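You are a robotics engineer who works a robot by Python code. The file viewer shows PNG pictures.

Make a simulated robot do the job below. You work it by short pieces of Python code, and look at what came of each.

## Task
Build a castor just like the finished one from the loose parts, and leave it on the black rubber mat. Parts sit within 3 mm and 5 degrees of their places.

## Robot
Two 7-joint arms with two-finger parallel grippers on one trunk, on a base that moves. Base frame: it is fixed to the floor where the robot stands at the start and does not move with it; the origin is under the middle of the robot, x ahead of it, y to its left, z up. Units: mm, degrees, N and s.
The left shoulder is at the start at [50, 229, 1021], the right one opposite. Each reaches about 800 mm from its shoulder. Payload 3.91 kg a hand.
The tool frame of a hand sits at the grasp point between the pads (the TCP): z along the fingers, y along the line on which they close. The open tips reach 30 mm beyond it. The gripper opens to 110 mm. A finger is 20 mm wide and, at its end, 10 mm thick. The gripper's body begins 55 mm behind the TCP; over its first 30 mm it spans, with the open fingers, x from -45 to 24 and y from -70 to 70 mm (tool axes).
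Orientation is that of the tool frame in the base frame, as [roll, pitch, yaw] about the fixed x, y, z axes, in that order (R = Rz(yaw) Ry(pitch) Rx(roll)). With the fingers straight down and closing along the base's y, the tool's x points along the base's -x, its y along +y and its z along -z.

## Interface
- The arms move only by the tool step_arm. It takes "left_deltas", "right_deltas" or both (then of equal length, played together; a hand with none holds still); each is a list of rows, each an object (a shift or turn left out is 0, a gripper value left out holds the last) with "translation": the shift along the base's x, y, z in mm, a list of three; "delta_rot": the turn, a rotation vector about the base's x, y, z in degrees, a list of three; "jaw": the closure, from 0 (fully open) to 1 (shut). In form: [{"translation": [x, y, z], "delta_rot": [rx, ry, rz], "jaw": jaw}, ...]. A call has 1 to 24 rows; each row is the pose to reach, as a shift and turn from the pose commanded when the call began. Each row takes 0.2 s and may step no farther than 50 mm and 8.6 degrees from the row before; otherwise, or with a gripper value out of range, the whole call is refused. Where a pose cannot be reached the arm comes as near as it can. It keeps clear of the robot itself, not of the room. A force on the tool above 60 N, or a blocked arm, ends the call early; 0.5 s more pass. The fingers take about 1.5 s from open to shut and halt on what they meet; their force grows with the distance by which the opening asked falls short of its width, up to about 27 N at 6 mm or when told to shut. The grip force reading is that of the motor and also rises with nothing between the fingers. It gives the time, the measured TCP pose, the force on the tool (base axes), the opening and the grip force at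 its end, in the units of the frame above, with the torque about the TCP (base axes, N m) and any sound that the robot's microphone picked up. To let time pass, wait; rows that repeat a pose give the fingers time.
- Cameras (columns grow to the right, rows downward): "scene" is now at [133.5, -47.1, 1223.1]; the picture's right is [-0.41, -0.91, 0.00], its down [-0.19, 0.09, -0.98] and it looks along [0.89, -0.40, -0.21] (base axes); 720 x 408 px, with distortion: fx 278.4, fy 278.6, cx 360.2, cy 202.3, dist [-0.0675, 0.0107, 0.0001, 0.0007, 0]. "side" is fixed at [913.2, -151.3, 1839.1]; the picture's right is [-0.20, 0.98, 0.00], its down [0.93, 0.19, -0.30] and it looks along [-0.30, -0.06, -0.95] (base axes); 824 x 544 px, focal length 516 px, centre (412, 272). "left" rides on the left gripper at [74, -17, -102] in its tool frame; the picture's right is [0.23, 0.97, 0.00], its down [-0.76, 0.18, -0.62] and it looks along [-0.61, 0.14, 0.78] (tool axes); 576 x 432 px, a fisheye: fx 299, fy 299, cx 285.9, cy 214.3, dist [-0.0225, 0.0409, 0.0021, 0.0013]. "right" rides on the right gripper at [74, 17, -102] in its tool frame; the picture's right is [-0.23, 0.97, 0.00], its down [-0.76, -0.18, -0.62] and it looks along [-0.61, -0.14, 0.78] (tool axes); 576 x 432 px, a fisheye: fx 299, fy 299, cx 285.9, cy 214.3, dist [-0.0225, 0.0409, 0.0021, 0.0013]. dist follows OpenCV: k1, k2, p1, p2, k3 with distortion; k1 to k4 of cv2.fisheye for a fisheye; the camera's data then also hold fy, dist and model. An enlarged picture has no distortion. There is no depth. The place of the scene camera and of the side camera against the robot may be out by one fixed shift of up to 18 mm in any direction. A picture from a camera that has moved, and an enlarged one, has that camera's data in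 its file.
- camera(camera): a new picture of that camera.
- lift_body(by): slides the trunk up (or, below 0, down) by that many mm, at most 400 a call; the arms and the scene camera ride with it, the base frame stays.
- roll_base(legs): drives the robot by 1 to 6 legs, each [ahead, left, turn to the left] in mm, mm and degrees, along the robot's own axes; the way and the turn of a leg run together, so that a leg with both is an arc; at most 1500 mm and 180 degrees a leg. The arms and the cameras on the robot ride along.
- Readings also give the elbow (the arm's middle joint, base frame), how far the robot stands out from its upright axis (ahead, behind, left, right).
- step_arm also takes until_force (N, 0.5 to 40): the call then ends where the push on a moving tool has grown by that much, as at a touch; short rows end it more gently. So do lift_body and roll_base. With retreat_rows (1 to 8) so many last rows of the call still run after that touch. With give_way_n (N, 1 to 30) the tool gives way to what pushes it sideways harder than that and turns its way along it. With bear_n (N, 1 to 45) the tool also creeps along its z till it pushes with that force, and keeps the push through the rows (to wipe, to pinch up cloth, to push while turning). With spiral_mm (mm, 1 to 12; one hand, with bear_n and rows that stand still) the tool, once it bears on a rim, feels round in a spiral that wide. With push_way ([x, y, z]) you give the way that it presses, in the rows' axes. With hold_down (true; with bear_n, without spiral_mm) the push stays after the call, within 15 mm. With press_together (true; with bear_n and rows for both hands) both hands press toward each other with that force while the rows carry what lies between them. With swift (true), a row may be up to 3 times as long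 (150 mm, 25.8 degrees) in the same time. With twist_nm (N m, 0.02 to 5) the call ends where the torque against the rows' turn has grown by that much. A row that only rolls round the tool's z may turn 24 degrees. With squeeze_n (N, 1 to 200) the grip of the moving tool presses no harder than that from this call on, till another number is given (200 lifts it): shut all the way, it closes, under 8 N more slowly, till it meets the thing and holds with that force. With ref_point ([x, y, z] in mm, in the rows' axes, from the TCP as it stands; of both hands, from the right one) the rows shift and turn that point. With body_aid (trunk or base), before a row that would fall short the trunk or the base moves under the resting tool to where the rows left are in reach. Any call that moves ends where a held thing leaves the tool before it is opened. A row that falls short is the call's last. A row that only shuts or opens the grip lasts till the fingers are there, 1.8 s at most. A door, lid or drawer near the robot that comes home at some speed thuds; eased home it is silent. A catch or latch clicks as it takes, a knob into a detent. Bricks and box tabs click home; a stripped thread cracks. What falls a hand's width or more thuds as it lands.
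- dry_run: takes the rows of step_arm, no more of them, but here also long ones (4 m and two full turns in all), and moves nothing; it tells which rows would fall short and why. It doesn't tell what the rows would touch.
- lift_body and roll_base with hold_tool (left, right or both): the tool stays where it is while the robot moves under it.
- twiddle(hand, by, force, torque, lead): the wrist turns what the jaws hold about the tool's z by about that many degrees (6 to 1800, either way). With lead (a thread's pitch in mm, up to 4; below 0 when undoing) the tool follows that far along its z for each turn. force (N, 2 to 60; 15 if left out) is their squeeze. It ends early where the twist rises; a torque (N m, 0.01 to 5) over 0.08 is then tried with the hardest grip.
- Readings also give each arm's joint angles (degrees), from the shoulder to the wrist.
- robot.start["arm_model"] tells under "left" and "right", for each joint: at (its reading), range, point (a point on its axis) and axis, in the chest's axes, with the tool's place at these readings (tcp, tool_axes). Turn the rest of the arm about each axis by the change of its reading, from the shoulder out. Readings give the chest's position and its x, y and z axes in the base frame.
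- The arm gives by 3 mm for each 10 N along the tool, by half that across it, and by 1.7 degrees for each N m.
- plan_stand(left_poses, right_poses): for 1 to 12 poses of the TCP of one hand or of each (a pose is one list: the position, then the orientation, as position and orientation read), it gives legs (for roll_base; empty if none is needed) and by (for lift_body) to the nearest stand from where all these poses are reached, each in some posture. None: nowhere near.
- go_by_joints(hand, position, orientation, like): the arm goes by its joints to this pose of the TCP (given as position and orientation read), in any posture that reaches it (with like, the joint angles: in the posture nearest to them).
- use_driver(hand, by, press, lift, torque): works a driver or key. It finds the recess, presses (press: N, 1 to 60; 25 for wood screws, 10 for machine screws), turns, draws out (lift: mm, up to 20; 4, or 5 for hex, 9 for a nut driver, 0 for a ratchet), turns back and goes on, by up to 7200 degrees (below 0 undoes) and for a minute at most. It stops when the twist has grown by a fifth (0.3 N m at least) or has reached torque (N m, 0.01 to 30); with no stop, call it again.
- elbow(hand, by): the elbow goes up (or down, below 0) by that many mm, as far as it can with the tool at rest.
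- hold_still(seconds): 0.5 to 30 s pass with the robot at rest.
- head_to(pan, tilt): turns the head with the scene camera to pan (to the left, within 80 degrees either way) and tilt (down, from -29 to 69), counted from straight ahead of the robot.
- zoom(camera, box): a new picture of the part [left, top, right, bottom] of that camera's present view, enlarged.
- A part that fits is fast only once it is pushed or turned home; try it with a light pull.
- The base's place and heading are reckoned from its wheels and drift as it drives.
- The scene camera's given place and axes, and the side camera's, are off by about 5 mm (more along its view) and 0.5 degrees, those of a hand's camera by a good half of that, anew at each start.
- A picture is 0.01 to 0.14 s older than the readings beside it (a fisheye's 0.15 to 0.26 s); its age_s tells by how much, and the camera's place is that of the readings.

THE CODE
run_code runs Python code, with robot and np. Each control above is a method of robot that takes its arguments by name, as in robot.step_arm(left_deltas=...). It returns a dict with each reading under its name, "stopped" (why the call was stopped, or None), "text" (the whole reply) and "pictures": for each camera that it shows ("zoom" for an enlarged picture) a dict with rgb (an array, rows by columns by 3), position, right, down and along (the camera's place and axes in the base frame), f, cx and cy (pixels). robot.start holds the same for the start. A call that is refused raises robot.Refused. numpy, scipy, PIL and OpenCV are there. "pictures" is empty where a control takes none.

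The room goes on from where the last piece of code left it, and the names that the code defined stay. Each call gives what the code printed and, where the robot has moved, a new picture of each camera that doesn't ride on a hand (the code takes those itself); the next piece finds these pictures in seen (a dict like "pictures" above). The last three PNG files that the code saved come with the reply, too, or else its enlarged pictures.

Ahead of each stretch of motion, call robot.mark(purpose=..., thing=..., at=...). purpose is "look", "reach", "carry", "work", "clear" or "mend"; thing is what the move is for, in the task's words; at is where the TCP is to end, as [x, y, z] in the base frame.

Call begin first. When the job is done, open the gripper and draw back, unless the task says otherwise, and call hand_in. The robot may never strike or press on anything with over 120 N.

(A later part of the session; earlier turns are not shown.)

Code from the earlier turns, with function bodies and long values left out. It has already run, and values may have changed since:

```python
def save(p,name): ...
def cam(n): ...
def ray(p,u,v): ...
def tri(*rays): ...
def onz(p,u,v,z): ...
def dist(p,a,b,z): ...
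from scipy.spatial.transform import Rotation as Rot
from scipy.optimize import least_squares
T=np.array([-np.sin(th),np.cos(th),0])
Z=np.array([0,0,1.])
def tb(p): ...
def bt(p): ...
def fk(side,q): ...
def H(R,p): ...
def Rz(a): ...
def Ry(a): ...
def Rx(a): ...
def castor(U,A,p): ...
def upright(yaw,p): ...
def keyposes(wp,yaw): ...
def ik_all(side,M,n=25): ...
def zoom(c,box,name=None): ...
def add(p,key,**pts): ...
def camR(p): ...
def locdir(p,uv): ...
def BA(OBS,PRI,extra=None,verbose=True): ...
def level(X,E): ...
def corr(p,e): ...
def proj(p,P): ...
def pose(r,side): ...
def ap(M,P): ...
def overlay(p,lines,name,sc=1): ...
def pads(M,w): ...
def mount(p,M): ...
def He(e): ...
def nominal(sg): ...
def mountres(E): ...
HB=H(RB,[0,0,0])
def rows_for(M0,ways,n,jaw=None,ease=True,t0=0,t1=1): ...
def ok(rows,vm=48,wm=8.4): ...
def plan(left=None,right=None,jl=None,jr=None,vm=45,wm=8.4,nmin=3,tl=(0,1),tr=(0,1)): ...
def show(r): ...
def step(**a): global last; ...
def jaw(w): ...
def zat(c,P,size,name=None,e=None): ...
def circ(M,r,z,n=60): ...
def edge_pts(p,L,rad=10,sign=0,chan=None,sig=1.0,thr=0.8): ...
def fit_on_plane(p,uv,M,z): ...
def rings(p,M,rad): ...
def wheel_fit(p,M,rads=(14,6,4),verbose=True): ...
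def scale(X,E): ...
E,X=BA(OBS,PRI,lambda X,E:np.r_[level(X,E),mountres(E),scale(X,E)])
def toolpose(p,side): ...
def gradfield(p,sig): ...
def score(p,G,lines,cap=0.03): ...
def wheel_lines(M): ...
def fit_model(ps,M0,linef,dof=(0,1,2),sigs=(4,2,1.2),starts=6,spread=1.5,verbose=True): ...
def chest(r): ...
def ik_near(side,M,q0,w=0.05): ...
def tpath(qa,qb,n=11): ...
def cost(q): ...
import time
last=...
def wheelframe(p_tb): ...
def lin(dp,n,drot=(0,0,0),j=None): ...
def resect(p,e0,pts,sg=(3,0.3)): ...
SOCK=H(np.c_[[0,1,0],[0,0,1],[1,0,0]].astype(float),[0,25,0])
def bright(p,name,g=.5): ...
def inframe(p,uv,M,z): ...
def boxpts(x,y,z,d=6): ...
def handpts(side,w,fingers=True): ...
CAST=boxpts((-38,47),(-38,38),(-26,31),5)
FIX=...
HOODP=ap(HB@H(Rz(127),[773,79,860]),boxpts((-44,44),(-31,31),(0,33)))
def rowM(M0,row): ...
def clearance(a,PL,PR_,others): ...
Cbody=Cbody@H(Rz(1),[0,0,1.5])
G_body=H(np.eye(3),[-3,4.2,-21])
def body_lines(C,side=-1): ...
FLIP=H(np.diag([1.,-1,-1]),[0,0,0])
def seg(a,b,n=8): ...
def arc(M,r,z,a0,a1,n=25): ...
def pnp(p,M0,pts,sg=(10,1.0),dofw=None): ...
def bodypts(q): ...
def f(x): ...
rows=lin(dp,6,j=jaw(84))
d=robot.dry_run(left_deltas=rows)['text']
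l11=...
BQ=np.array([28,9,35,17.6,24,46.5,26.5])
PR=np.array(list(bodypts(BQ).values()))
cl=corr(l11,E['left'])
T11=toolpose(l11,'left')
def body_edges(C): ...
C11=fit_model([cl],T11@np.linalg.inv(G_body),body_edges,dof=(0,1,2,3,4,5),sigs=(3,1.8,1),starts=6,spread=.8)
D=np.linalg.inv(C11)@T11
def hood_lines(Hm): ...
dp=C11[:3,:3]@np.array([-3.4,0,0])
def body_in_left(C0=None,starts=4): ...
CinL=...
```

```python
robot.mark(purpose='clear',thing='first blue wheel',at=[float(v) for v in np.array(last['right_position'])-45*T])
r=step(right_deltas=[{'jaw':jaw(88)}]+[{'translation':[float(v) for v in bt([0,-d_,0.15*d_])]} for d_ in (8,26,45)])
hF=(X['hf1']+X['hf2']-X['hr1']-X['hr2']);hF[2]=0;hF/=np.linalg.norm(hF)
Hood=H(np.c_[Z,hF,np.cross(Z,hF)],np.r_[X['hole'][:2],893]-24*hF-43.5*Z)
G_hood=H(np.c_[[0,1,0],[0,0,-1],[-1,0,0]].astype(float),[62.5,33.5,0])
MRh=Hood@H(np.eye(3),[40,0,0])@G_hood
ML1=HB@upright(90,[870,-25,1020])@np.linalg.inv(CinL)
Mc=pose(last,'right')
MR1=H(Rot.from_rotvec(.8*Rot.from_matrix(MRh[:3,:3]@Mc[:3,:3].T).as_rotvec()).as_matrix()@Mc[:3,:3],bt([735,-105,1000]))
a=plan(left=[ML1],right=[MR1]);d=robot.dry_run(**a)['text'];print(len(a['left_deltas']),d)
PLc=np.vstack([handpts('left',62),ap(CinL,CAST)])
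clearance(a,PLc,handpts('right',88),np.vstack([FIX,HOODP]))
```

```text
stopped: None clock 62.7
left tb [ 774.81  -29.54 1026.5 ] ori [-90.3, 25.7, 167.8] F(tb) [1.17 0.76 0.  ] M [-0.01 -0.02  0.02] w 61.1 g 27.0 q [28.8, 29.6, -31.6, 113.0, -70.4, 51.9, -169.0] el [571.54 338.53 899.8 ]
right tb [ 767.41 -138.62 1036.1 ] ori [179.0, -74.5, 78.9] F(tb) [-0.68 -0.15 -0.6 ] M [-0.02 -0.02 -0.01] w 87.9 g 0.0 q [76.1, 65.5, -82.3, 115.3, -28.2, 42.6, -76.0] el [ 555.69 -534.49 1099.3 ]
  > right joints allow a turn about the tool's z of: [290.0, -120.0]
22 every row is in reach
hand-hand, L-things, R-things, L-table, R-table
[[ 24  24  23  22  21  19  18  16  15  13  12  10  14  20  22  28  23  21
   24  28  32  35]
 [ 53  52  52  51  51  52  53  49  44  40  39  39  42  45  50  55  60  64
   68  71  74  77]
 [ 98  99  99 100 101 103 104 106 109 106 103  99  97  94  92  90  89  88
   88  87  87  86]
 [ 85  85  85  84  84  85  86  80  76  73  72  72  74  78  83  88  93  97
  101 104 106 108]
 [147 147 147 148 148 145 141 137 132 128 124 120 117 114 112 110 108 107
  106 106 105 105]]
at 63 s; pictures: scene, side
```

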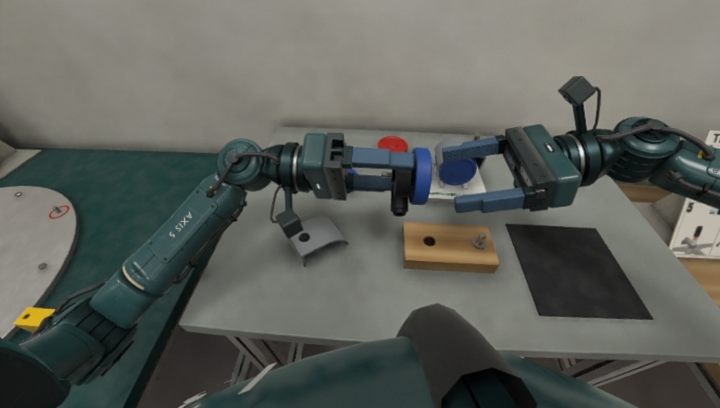

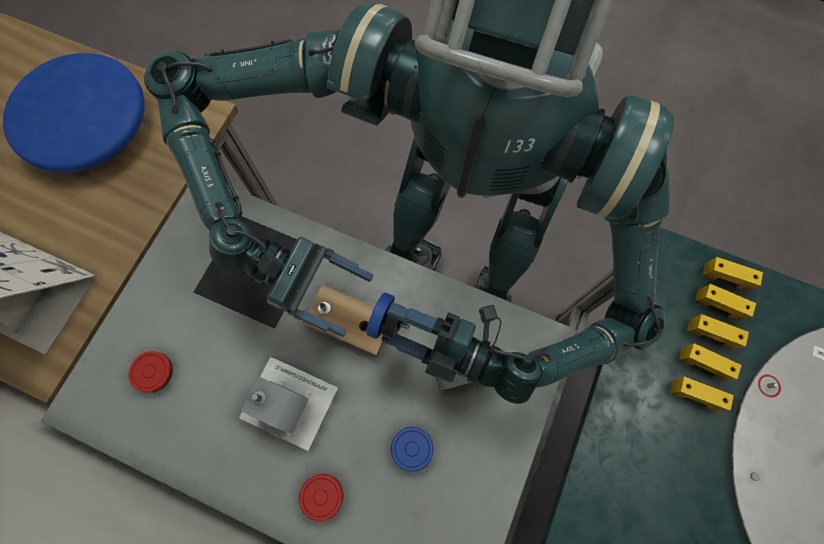

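```python
ML1=HB@upright(90,[885,-15,1020])@np.linalg.inv(CinL)
MR1[:3,3]=bt([728,-140,1005])
a=plan(left=[ML1],right=[MR1],tr=(.12,1));d=robot.dry_run(**a)['text'];print(len(a['left_deltas']),d)
clearance(a,PLc,handpts('right',88),np.vstack([FIX,HOODP]))
if d.startswith('every'):
    robot.mark(purpose='reach',thing='grey hood',at=[float(v) for v in (Hood@G_hood)[:3,3]])
    r=step(**a)
    ML2=HB@upright(90,[940,-10,1000])@np.linalg.inv(CinL)
    a=plan(left=[ML2],right=[MRh],tl=(0,.5),vm=38);d=robot.dry_run(**a)['text'];print(len(a['left_deltas']),d)
    clearance(a,PLc,handpts('right',88),np.vstack([FIX,HOODP]))
```

```text
22 every row is in reach
hand-hand, L-things, R-things, L-table, R-table
[[ 26  26  27  28  28  29  30  32  33  34  36  37  41  49  58  64  66  66
   68  71  74  77]
 [ 53  52  52  51  51  52  53  49  45  41  39  39  42  45  50  55  60  64
   68  71  74  77]
 [ 97  97  98  98  99 100 102 104 106 109 111 107 104 101  98  96  95  94
   93  93  92  92]
 [ 85  85  85  84  84  85  86  80  76  73  72  72  74  78  83  88  93  97
  101 104 106 108]
 [147 147 147 147 148 148 149 145 141 137 132 128 124 120 117 115 113 112
  111 111 110 110]]
stopped: None clock 67.6
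left tb [ 880.92    6.91 1014.3 ] ori [-129.4, -88.8, -153.6] F(tb) [-0.59  0.38 -0.7 ] M [ 0.02 -0.01 -0.02] w 61.1 g 26.9 q [48.1, 32.6, -44.8, 85.0, -46.2, 57.5, -75.0] el [633.04 353.14 964.4 ]
right tb [ 728.22 -141.9  1004.9 ] ori [175.9, -14.7, 109.5] F(tb) [-0.3   0.45  0.  ] M [ 0.01 -0.04 -0.03] w 87.9 g 0.0 q [106.4, 45.7, -97.2, 120.2, -69.3, 75.6, -49.4] el [ 634.8  -468.44 1195.1 ]
  > left joints allow a turn about the tool's z of: [110.0, -310.0]
  > right joints allow a turn about the tool's z of: [250.0, -120.0]
11 every row is in reach
hand-hand, L-things, R-things, L-table, R-table
[[ 76  77  78  72  68  59  35  19  18  17  17]
 [ 74  70  66  66  67  67  67  67  67  67  67]
 [ 89  86  82  76  66  53  45  39  34  32  32]
 [105 101  96  91  88  88  88  88  88  88  88]
 [108 105 101  95  89  82  76  70  66  64  62]]
at 68 s; pictures: scene, side
```

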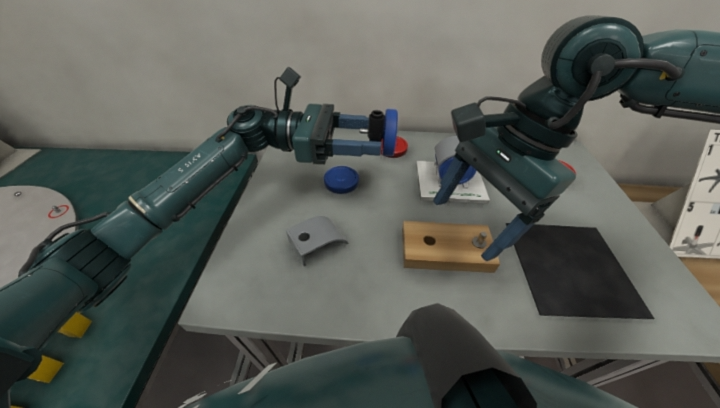

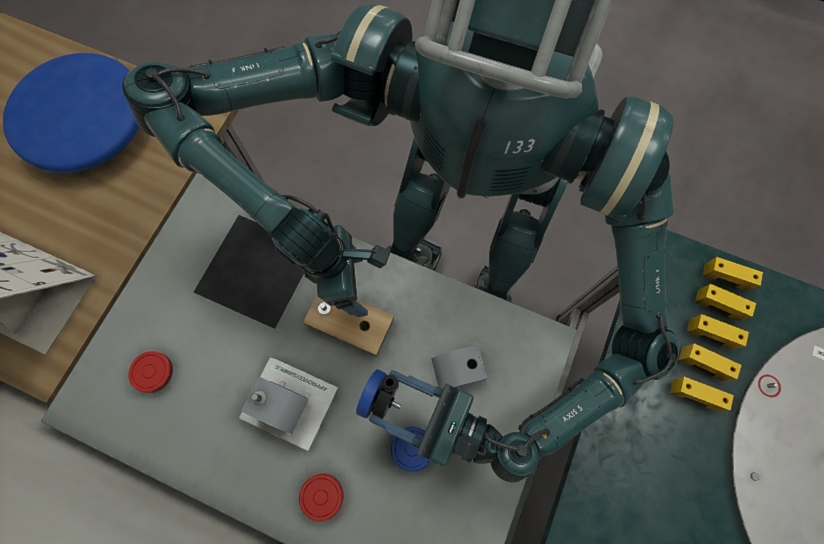

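```python
ML2=HB@upright(90,[955,-30,980])@np.linalg.inv(CinL)
a=plan(left=[ML2],right=[MRh],tl=(0,.55),vm=38);d=robot.dry_run(**a)['text'];print(len(a['left_deltas']),d)
clearance(a,PLc,handpts('right',88),np.vstack([FIX,HOODP]))
def hood_edges(Hm,full=False):
    t=np.radians(np.linspace(0,-40,14));L=[]
    for s in(1,-1):
        L+=[ap(Hm,seg([43.5,43,31*s],[43.5,0,31*s],20)),ap(Hm,np.c_[43.5*np.cos(t),43.5*np.sin(t),0*t+31*s]),ap(Hm,seg([10.5,43.8,31*s],[43,43.8,31*s],14))]
    return L+[circ(Hm@SOCK,10.4,43.5,40),ap(Hm,seg([43.5,40.8,-31],[43.5,40.8,31],24)),ap(Hm,seg([10.5,43.8,-31],[10.5,43.8,31],24))]
if d.startswith('every'):
    r=step(**a);time.sleep(.7)
    r12=zat('right',X['hole'],200);bright(r12,'z1.png',.7)
    overlay(corr(r12,E['right']),hood_edges(Hood),'z2.png',2)
```

```text
11 every row is in reach
hand-hand, L-things, R-things, L-table, R-table
[[ 76  75  75  73  79  66  44  38  35  36  40]
 [ 73  66  59  57  60  63  63  63  63  63  63]
 [ 89  86  82  76  66  53  45  39  34  32  32]
 [104  97  87  78  71  68  68  68  68  68  68]
 [108 105 101  95  89  82  76  70  66  64  62]]
stopped: None clock 70.4
left tb [951.75  -9.1  975.7 ] ori [-100.8, -88.9, 177.5] F(tb) [-0.37 -0.18  0.1 ] M [0.01 0.02 0.01] w 61.1 g 26.6 q [54.7, 19.4, -45.5, 56.6, -45.8, 68.2, -87.1] el [674.06 285.85 972.8 ]
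right tb [752.75 103.39 952.5 ] ori [-180.0, 0.1, 114.9] F(tb) [ 0.69 -0.36  0.7 ] M [ 0.02  0.04 -0.03] w 87.9 g 0.2 q [102.1, -10.3, -101.2, 78.7, -75.5, 79.6, -41.3] el [ 713.04 -188.93 1189.9 ]
  > left joints allow a turn about the tool's z of: [90.0, -290.0]
  > right joints allow a turn about the tool's z of: [220.0, -130.0]
at 70 s; pictures: scene, side, z1.png, z2.png
```

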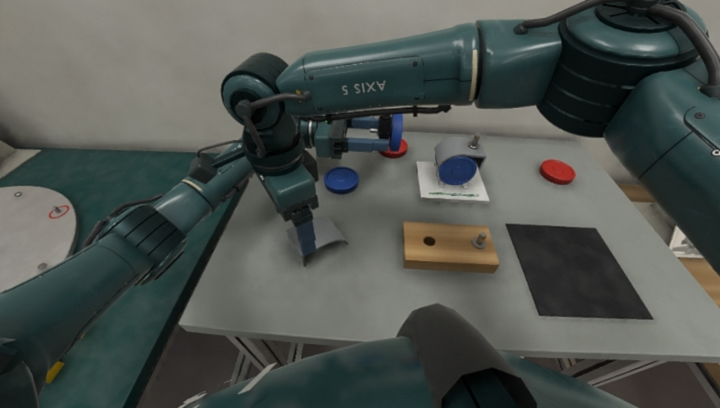

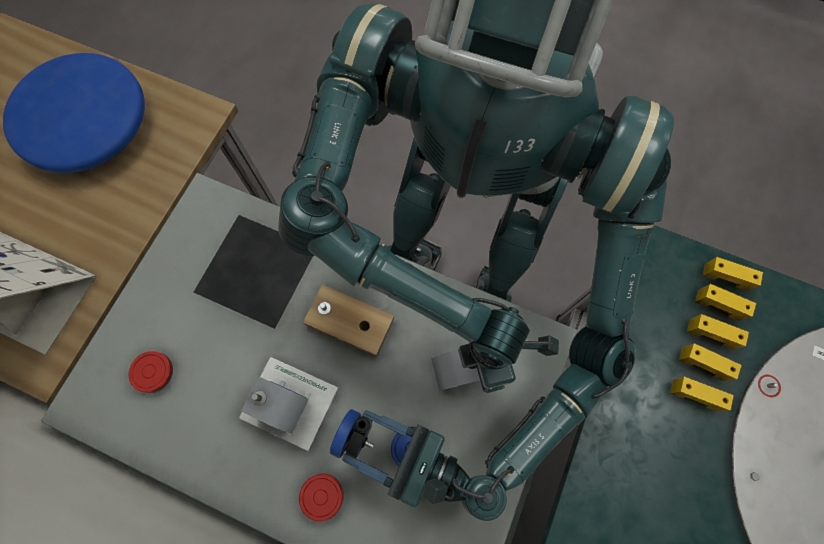

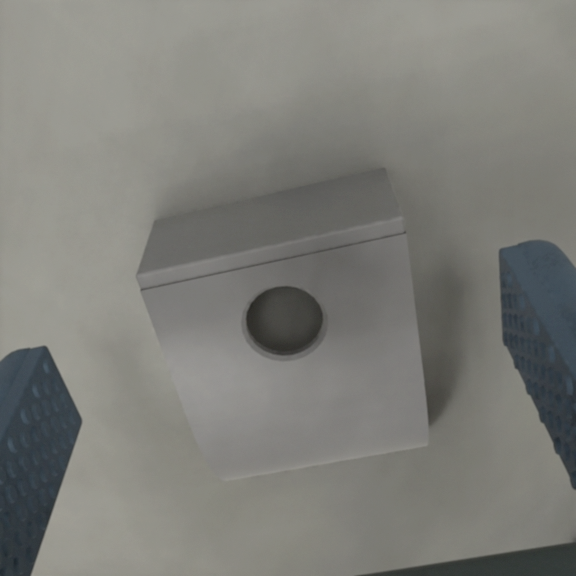

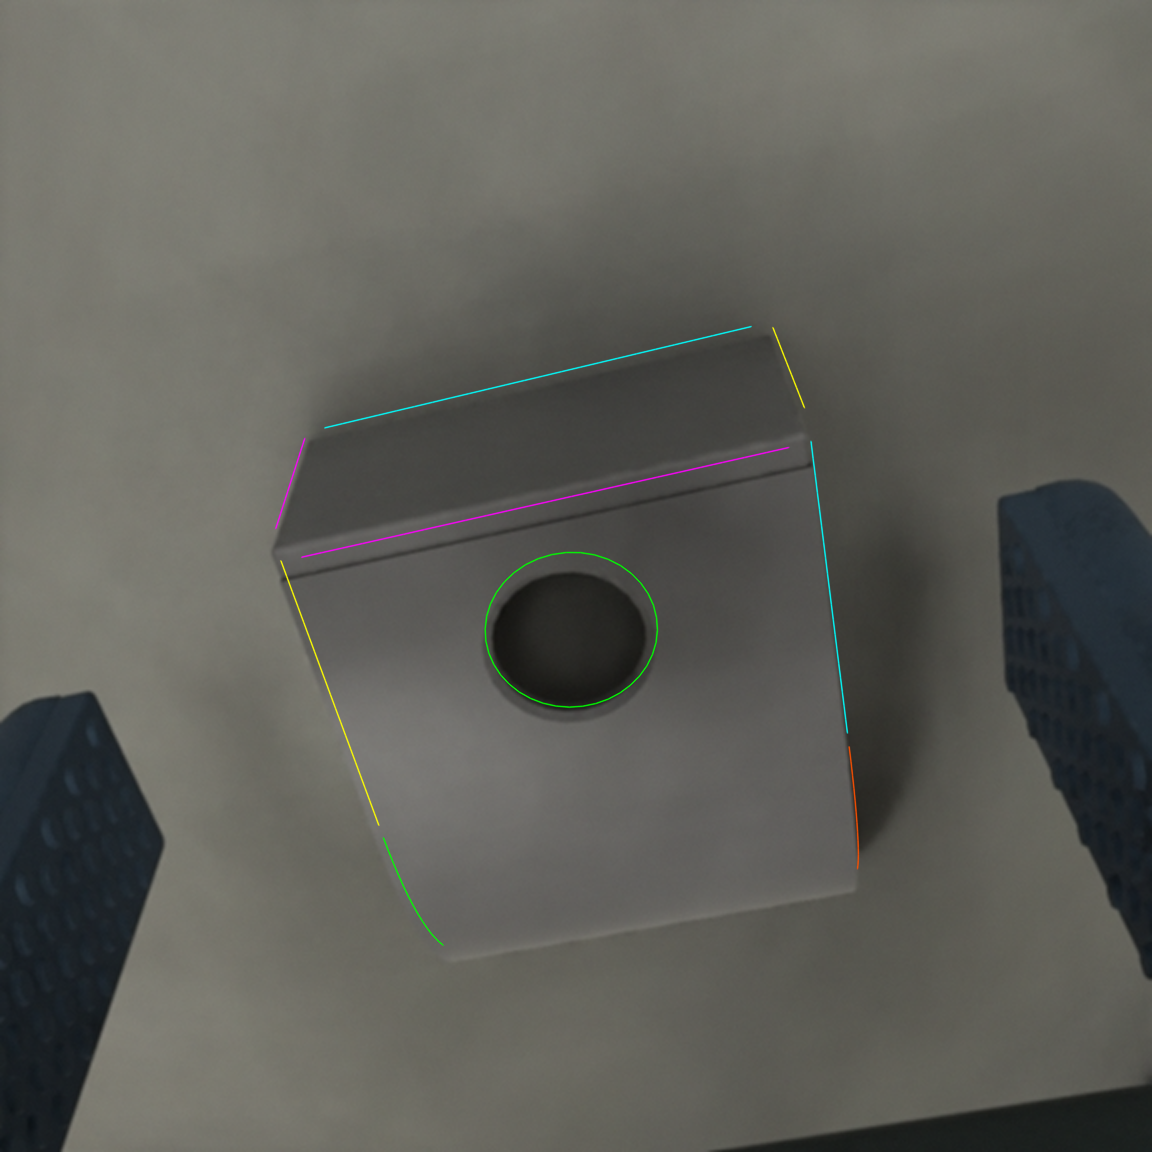

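```python
c12=corr(r12,E['right']);T12=toolpose(r12,'right')
hp=[([43.5,24,0],(284.5,322)),([43.5,40.8,31],(140.5,290)),([43.5,40.8,-31],(406.5,232.5)),([10.5,43.8,31],(154,219.5)),([10.5,43.8,-31],(386,167.5))]
print(proj(c12,ap(Hood,[q[0] for q in hp])))
H12=pnp(c12,Hood,hp,dofw=[2,5,5,2,.4,.4])
overlay(c12,hood_edges(H12),'z2.png',1)
Mg=H12@G_hood;dp=Mg[:3,3]-T12[:3,3];rv=Rot.from_matrix(Mg[:3,:3]@T12[:3,:3].T).as_rotvec(degrees=True);print(tb(dp),rv)
if abs(dp[2]+40)<3.5 and np.linalg.norm(dp[:2])<5:
    r=step(right_deltas=lin(dp,5,(0,0,rv[2]),j=jaw(80)));time.sleep(.6)
    r13=zat('right',X['hole'],240);bright(r13,'z1.png',.7)
```

```text
[[285.13 315.74]
 [140.14 280.41]
 [405.07 220.76]
 [152.88 215.58]
 [384.86 160.48]]
   pnp [ 0.52 -1.05  0.32 -0.45 -0.3  -0.81] res [0.46 0.49 0.29 0.27 0.09]
[  2.09  -2.69 -40.7 ] [ 0.86  0.07 -0.29]
stopped: None clock 71.7
left tb [951.91  -8.86 975.6 ] ori [-101.1, -88.9, 177.9] F(tb) [-0.24  0.15 -0.4 ] M [0.04 0.02 0.07] w 61.1 g 26.9 q [54.7, 19.4, -45.5, 56.6, -45.8, 68.2, -87.1] el [674.06 285.85 972.8 ]
right tb [757.02 102.56 911.3 ] ori [-179.9, 0.0, 114.5] F(tb) [-0.35 -0.28  0.2 ] M [ 0.   -0.02  0.03] w 80.1 g 0.0 q [98.2, -10.7, -104.7, 78.3, -78.5, 76.1, -40.8] el [ 714.85 -187.32 1169.3 ]
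  > right joints allow a turn about the tool's z of: [220.0, -130.0]
at 72 s; pictures: scene, side, z2.png, z1.png
```

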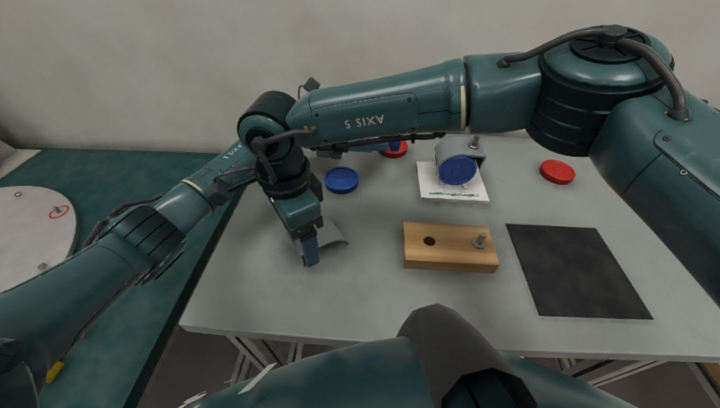

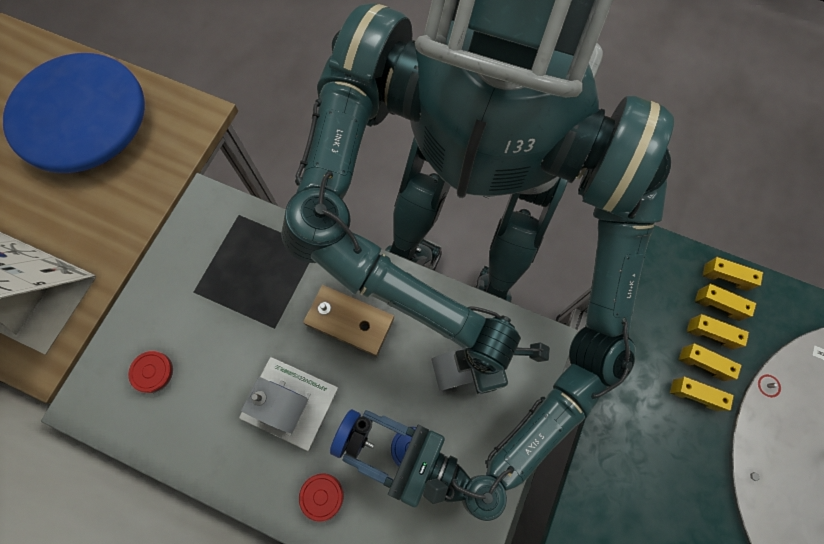

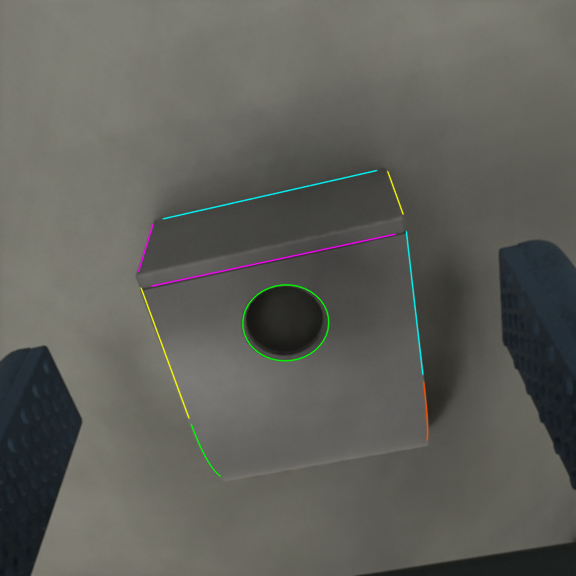

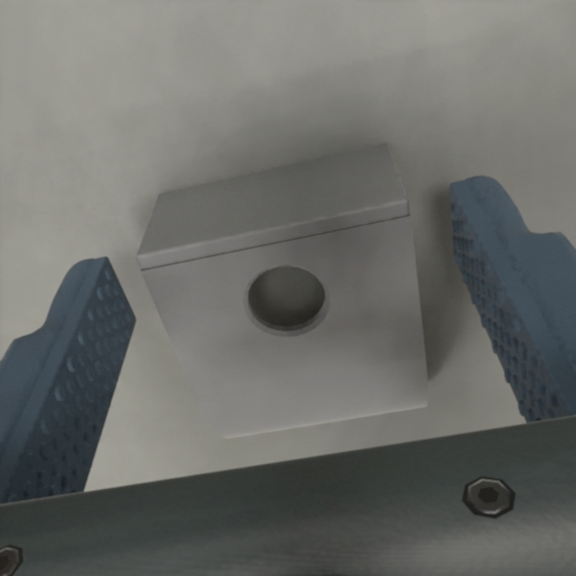

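```python
c13=corr(r13,E['right']);T13=toolpose(r13,'right')
hp=[([43.5,24,0],(286.5,301)),([43.5,40.8,31],(140.5,270.5)),([43.5,40.8,-31],(410.5,214.5)),([10.5,43.8,31],(159.5,194)),([10.5,43.8,-31],(387,143.5))]
H13=pnp(c13,H12,hp,dofw=[2,5,5,2,.4,.4])
D=np.linalg.inv(H13)@T13;print(D[:3,3])
if 31.5<D[1,3]<36 and 60.8<D[0,3]<65:
    r=step(right_deltas=[{'jaw':1}]);time.sleep(.6)
    r14=zat('right',X['hole'],240);bright(r14,'z1.png',.7)
```

```text
pnp [-6.49 -1.96 -0.25 -0.04 -0.31 -0.01] res [0.37 0.32 0.19 0.37 0.21]
[66.34 33.12 -0.81]
at 72 s; pictures: none, as the robot has not moved
```

```python
print(r13['age_s'])
r=step(right_deltas=[{'jaw':1}])
r14=zat('right',X['hole'],240);bright(r14,'z1.png',.7)
```

```text
0.254
stopped: None clock 72.9
left tb [951.83  -8.98 975.7 ] ori [-100.7, -88.9, 177.5] F(tb) [-0.64 -0.85 -0.1 ] M [0.01 0.01 0.  ] w 61.1 g 26.7 q [54.7, 19.4, -45.5, 56.6, -45.8, 68.2, -87.1] el [674.06 285.85 972.8 ]
right tb [757.1  102.68 911.4 ] ori [-179.9, 0.0, 114.5] F(tb) [0.8  0.07 1.  ] M [ 0.02 -0.02 -0.02] w 61.5 g 26.5 q [98.2, -10.7, -104.7, 78.3, -78.5, 76.0, -40.8] el [ 714.85 -187.32 1169.3 ]
  > left_mean force: [-0.15, 0.1, 0.07]
  > right_mean force: [0.03, -0.02, 0.19]
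  > right joints allow a turn about the tool's z of: [220.0, -130.0]
at 73 s; pictures: scene, side, z1.png
```

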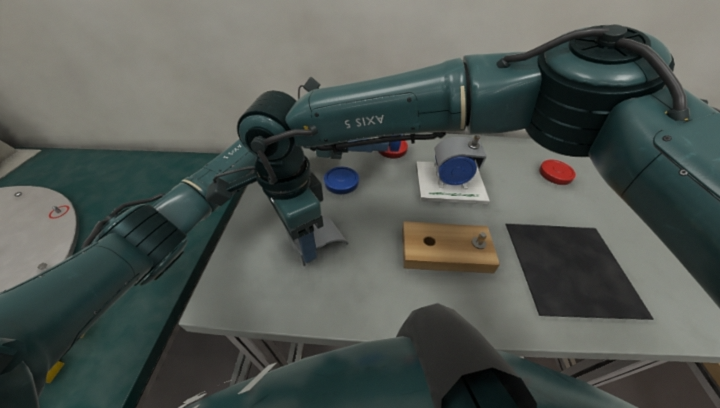

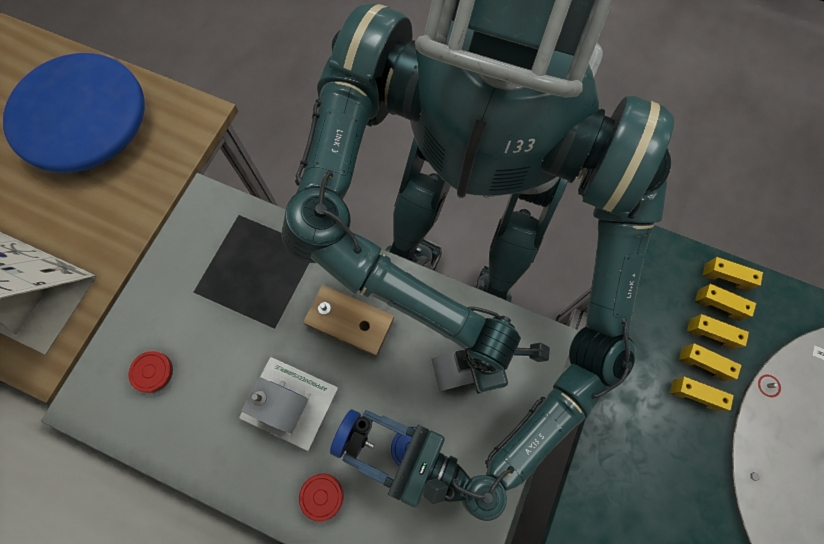

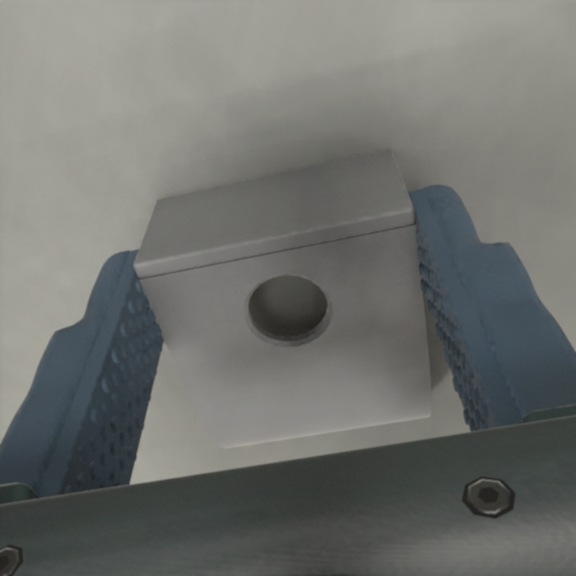

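```python
c14=corr(r14,E['right']);T14=toolpose(r14,'right')
hp=[([43.5,24,0],(288,310.5)),([43.5,40.8,31],(137.5,279)),([43.5,40.8,-31],(415.5,223)),([10.5,43.8,31],(158,199.5)),([10.5,43.8,-31],(391.5,149))]
H14=pnp(c14,H12,hp,dofw=[3,5,5,2,.4,.4])
D=np.linalg.inv(H14)@T14;print(D[:3,3],Rot.from_matrix(D[:3,:3]@G_hood[:3,:3].T).as_rotvec(degrees=True));HinR=np.linalg.inv(D)
CinL=body_in_left(CinL,2)
Cw=pose(last,'left')@CinL;print(tb(Cw[:3,3]),tb(Cw[:3,0]),tb(Cw[:3,2]))
def over(du): return Cw@H(np.eye(3),[du,0,0])@D
Mc=pose(last,'right');up=Mc.copy();up[:3,3]+=bt([0,-5,45])
v1=over(62);v1[:3,3]+=bt([-115,15,-5]);v2=over(58);v2[:3,3]+=bt([-8,0,0])
a=plan(right=[up,v1,v2,over(33)],vm=42);d=robot.dry_run(**a)['text'];print(len(a['right_deltas']),d)
PRh=np.vstack([handpts('right',62),ap(HinR,boxpts((10.5,43.5),(-44,44),(-31,31),5))])
clearance(a,PLc,PRh,FIX)
```

```text
pnp [-2.09 -1.5  -0.63 -0.25 -0.43 -0.08] res [0.32 0.4  0.15 0.35 0.11]
[61.97 32.85 -0.48] [0.07 0.69 0.9 ]
    [(np.float64(-189.1), array([-0.05, -0.06,  0.05, -0.11,  0.38, -0.27])), (np.float64(-183.0), array([ 0.08, -0.34,  0.28,  0.71,  0.95, -0.16]))]
tool in body [ -4.4    3.65 -21.42] [-0.69 -0.9   1.16]
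[955.32 -30.37 980.36] [0.   0.01 1.  ] [-0.01 -1.    0.01]
24 every row is in reach
hand-hand, L-things, R-things, L-table, R-table
[[ 35  35  34  34  37  45  42  36  30  23  20  28  39  46  41  33  21  21
   21  21  21  17   6   1]
 [ 76  76  76  76  76  76  76  76  76  76  76  76  76  76  76  76  76  76
   76  76  76  76  76  76]
 [ 91  91  90  89  89  91  94 101 110 122 136 149 153 149 143 136 128 126
  125 124 124 120 113 105]
 [ 67  67  67  67  67  67  67  67  67  67  67  67  67  67  67  67  67  67
   67  67  67  67  67  67]
 [  7  17  28  39  51  64  79  95 113 131 148 163 175 183 187 188 188 188
  188 188 188 184 174 163]]
at 73 s; pictures: scene, side, z1.png
```

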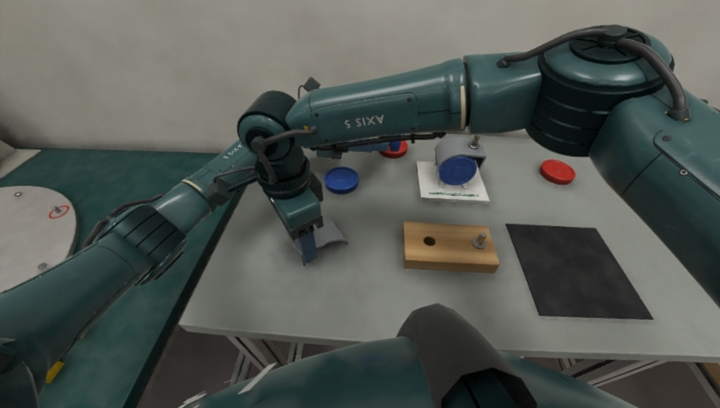

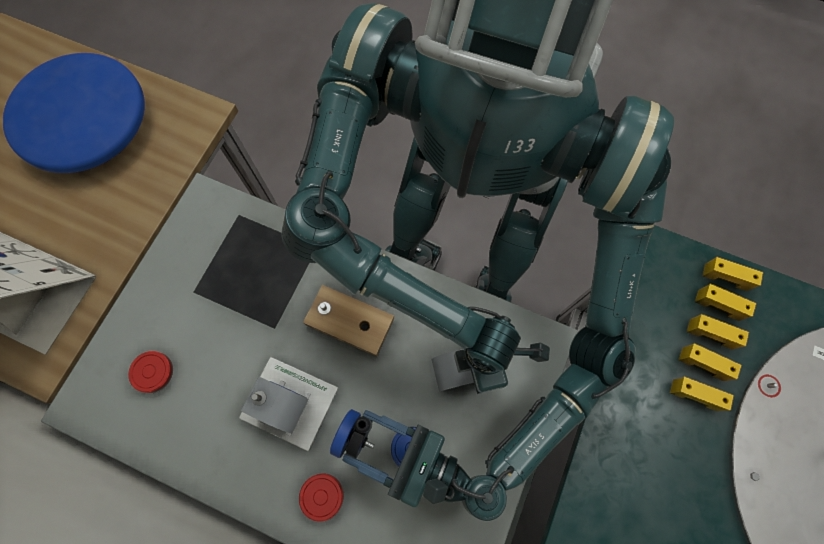

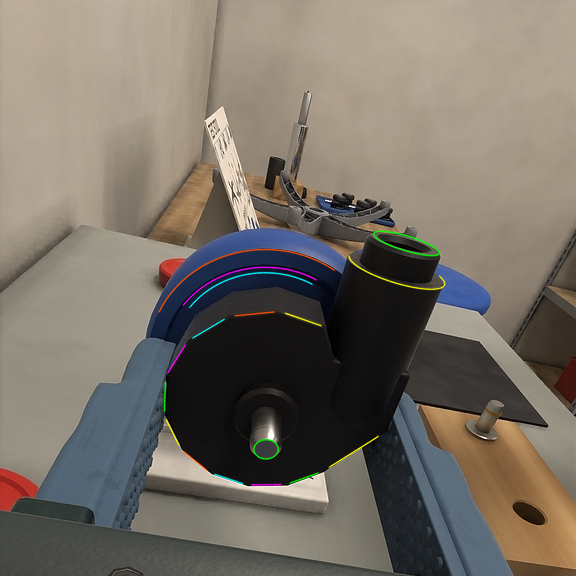

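```python
v1=over(56);v1[:3,3]+=bt([-118,12,-3]);v2=over(53);v2[:3,3]+=bt([-15,0,0])
a=plan(right=[up,v1,v2,over(48)],vm=44,wm=8.5)
if len(a['right_deltas'])<24: a['right_deltas'].append(a['right_deltas'][-1])
d=robot.dry_run(**a)['text'];print(len(a['right_deltas']),d)
clearance(a,PLc,PRh,FIX)
if d.startswith('every'):
    robot.mark(purpose='carry',thing='grey hood onto the neck of the body',at=[float(v) for v in over(0)[:3,3]])
    r=step(**a)
    l15=zat('left',ap(Cw,[45,5,0]),300,'z1.png')
    r15=zoom('right',[150,0,420,270],'z2.png')
    s15=zat('scene',ap(Cw,[35,5,0]),90,'z3.png')
```

```text
24 every row is in reach
hand-hand, L-things, R-things, L-table, R-table
[[ 35  35  34  34  38  45  41  35  29  23  22  31  41  46  41  30  17  16
   16  16  16  14  11  11]
 [ 76  76  76  76  76  76  76  76  76  76  76  76  76  76  76  76  76  76
   76  76  76  76  76  76]
 [ 91  91  90  89  89  91  95 101 111 123 137 148 149 144 138 130 123 121
  121 120 120 119 116 116]
 [ 67  67  67  67  67  67  67  67  67  67  67  67  67  67  67  67  67  67
   67  67  67  67  67  67]
 [  7  17  29  40  52  65  81  98 116 134 150 164 174 181 183 183 183 183
  183 183 183 182 178 178]]
stopped: None clock 77.9
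left tb [951.81  -8.88 975.6 ] ori [-100.8, -88.9, 177.6] F(tb) [ 0.26 -0.25  0.  ] M [0.04 0.01 0.01] w 61.1 g 27.0 q [54.7, 19.4, -45.5, 56.7, -45.8, 68.1, -86.9] el [670.13 287.46 969.7 ]
right tb [ 921.13  -28.45 1089.8 ] ori [-178.5, 0.7, 167.6] F(tb) [-0.2  -0.04 -0.4 ] M [-0.01 -0.    0.01] w 61.5 g 26.8 q [107.1, -1.7, -91.3, 47.1, -77.6, 100.8, -130.8] el [ 712.92 -237.95 1222.7 ]
  > right joints allow a turn about the tool's z of: [310.0, -40.0]
at 78 s; pictures: scene, side, z1.png, z2.png, z3.png
```

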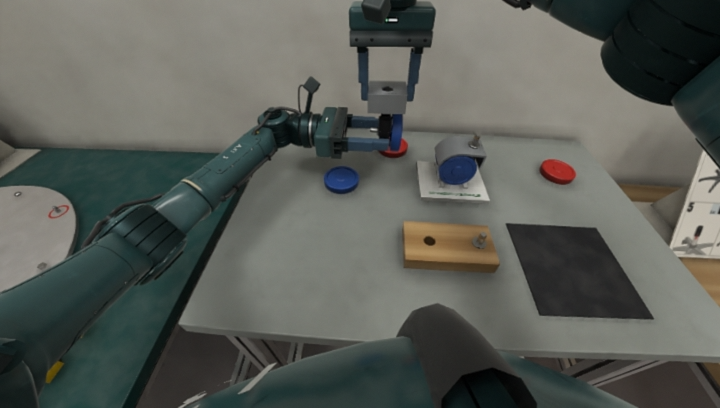

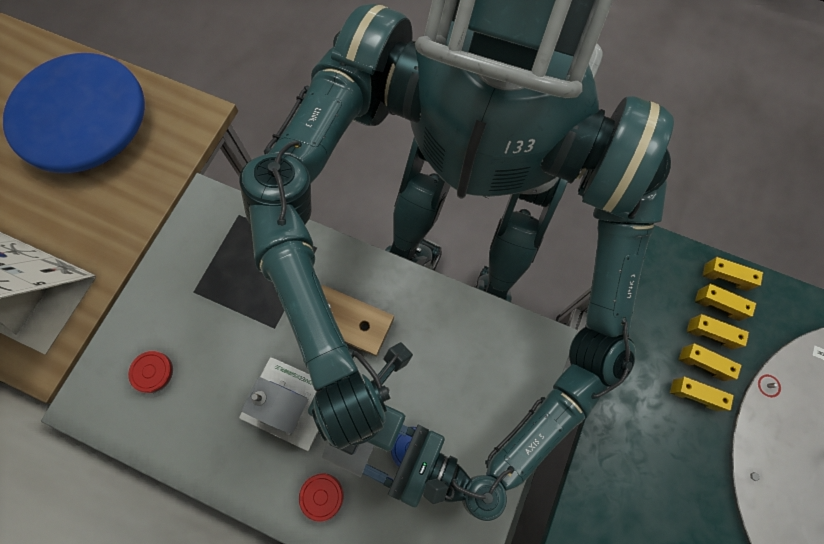

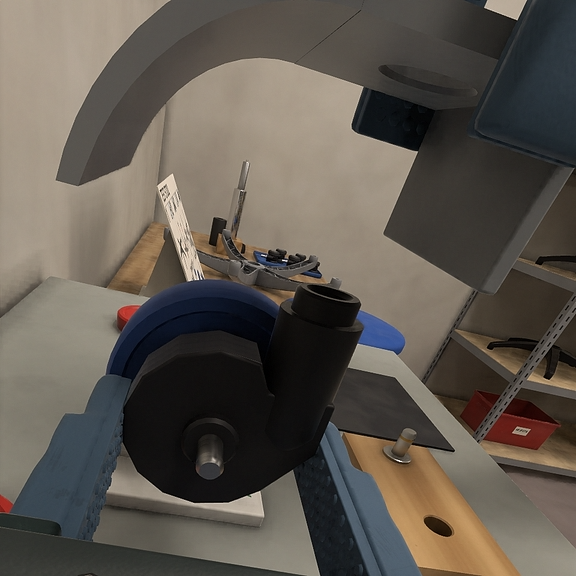

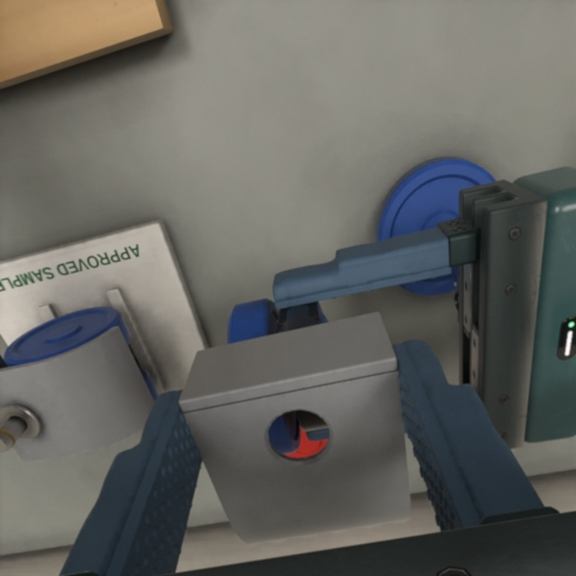

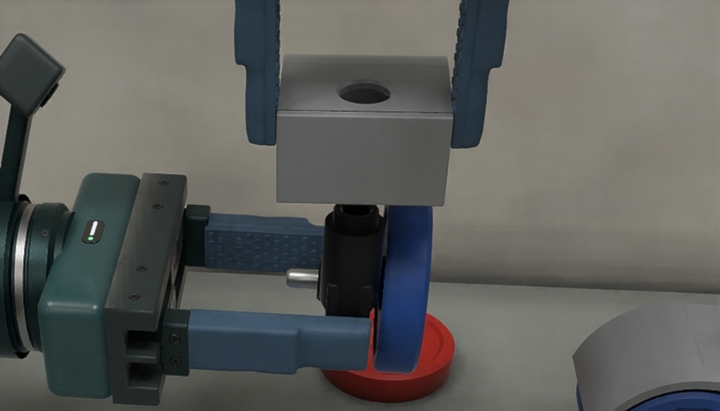

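```python
def anchor(p,M,pts):
    def f(e):
        c=corr(p,np.r_[e,0,0,0]);return np.r_[np.concatenate([np.cross(ap(M,P)-c['position'],ray(c,*uv)[1]) for P,uv in pts])/.2,e/4]
    o=least_squares(f,np.zeros(3));print('   anchor',o.x,o.fun[:-3]*.2);return corr(p,np.r_[o.x,0,0,0])
cl=corr(l15,E['left']);C15=toolpose(l15,'left')@CinL
cs=anchor(corr(s15,E['scene']),C15,[([0,0,-26.5],(287,277)),([46.5,24,0],(356,208))])
hp=[([40.5,24,0],(428,81)),([10.5,40.8,31],(384,236)),([10.5,40.8,-31],(481,290)),([10.9,-42.1,-31],(55,180)),([10.1,-39.2,-31],(77,185)),([10.1,-39.2,31],(130,163)),([40.5,0,31],(295,63)),
    ([43.5,24,0],(363.5,91),cs),([10.5,43.8,-31],(276,203),cs),([10.5,43.8,31],(444,206),cs)]
H15=pnp(cl,C15@H(np.eye(3),[48,0,0]),hp,dofw=[10,10,10,3,3,3])
D15=np.linalg.inv(C15)@H15;print('hole in body',ap(D15,[40.5,24,0]),Rot.from_matrix(D15[:3,:3]).as_rotvec(degrees=True))
hx,e=tri(ray(cl,428,81),ray(cs,363.3,98));print('direct',ap(np.linalg.inv(C15),hx),e)
mx,e=tri(ray(cl,327,293),ray(cs,356,208));print('mouth direct',ap(np.linalg.inv(C15),mx),e)
overlay(cl,hood_edges(H15)+body_edges(C15),'z1.png',2)
overlay(cs,hood_edges(H15)+[circ(C15@SOCK,12,40.5),circ(C15@SOCK,8.75,46.5),ap(C15,[[0,24,0],[110,24,0]]),circ(C15,37.5,15),circ(C15,37.5,29)],'z2.png',2)
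```

```text
anchor [ 3.01  0.04 -4.12] [ 0.09 -0.58  0.33 -0.04  0.57 -0.35]
   pnp [ 1.25  2.77  1.33 -0.68  0.72  0.84] res [0.53 0.56 0.48 1.07 0.25 0.37 0.31 0.77 0.31 0.46]
hole in body [89.39 27.36  0.53] [-0.68  0.72  0.84]
direct [89.89 27.54  0.45] [0.7670451727887349, 0.7670451727886827]
mouth direct [45.7  23.26  0.46] [0.1870883191457411, 0.18708831914567878]
at 78 s; pictures: z1.png, z2.png
```

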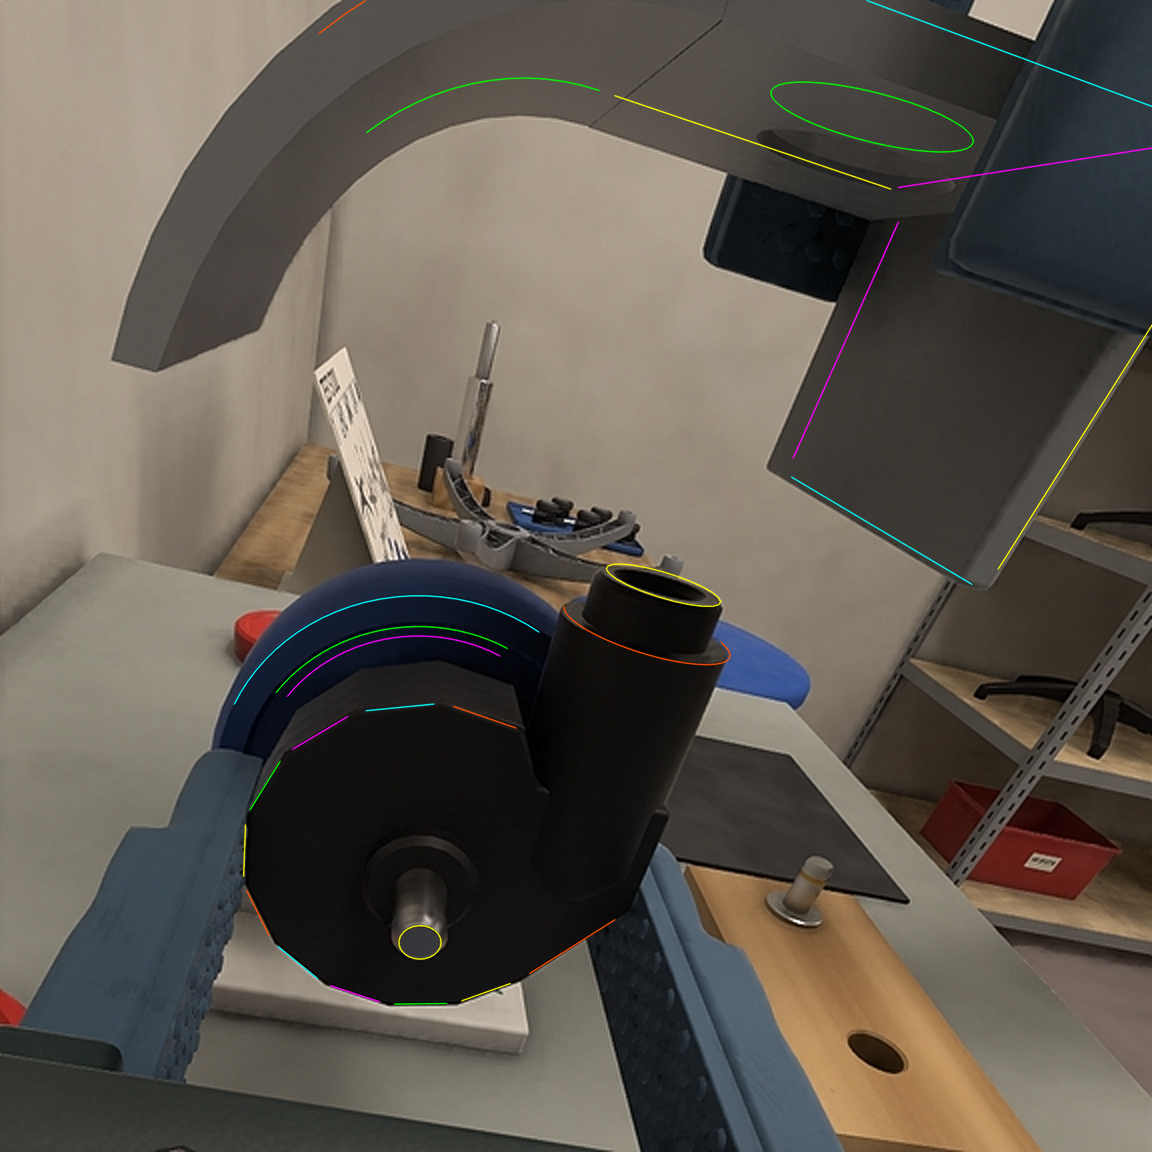

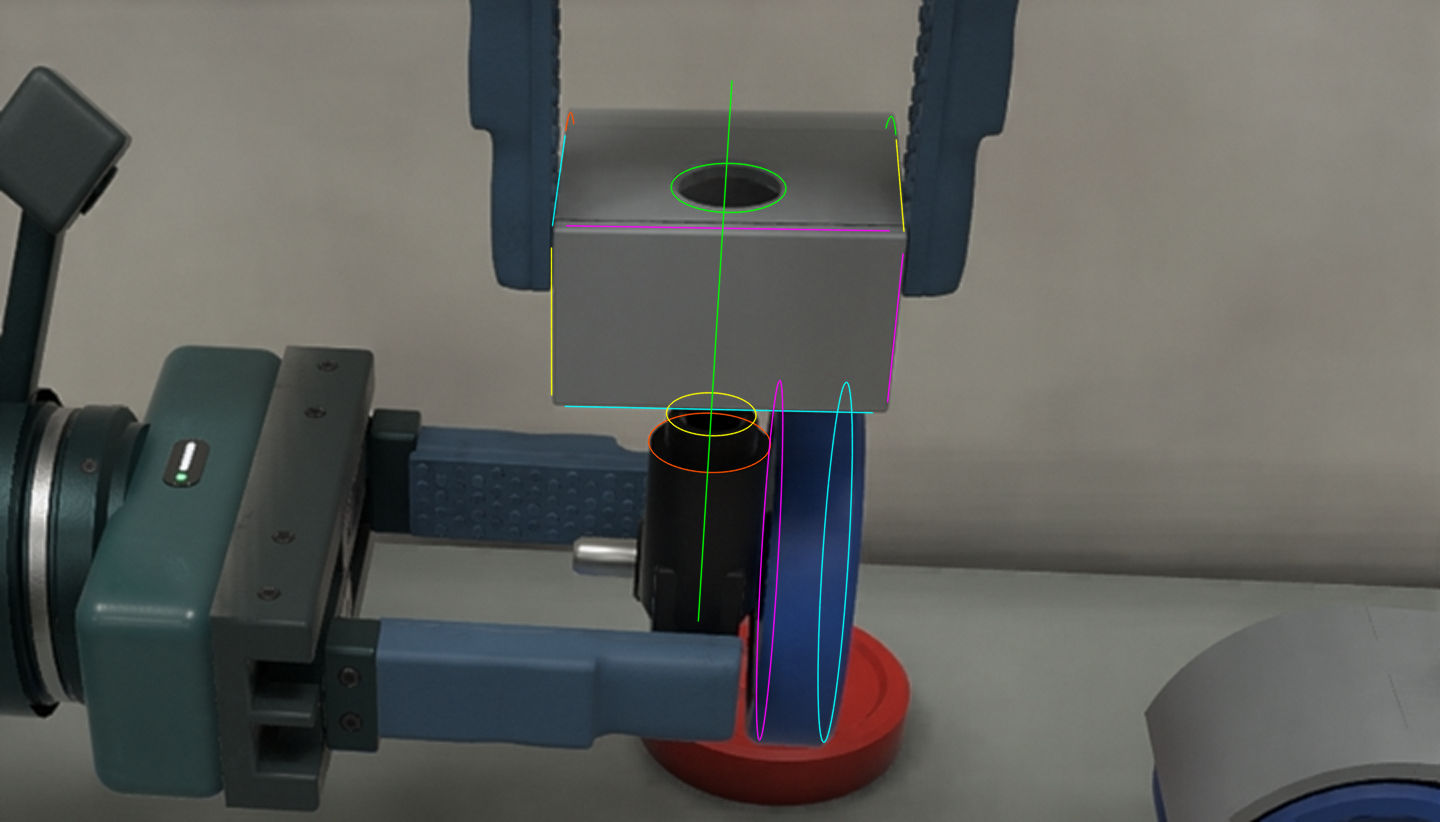

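```python
dp=Cw[:3,:3]@np.array([-38,-2.9,-0.3]);rows=lin(dp,5);rows.append(rows[-1])
r=step(right_deltas=rows)
l16=zat('left',ap(Cw,[40,10,0]),260,'z1.png');bright(l16,'z1.png',.6)
r16=zoom('right',[220,80,350,210]);bright(r16,'z2.png',.6)
s16=zat('scene',ap(Cw,[25,5,0]),68,'z3.png')
```

```text
stopped: None clock 79.2
left tb [951.83  -8.98 975.6 ] ori [-101.0, -88.9, 177.7] F(tb) [0.2  0.04 0.4 ] M [0.07 0.   0.  ] w 61.1 g 26.7 q [54.7, 19.4, -45.5, 56.7, -45.8, 68.1, -86.9] el [670.13 287.46 969.7 ]
right tb [ 924.06  -27.82 1050.9 ] ori [-178.6, 0.8, 167.6] F(tb) [ 0.31 -0.03 -0.9 ] M [0.03 0.01 0.02] w 61.5 g 27.0 q [103.7, -0.5, -92.7, 50.4, -79.2, 97.2, -129.3] el [ 717.18 -238.26 1202.2 ]
  > right joints allow a turn about the tool's z of: [310.0, -40.0]
at 79 s; pictures: scene, side, z1.png, z2.png, z3.png
```

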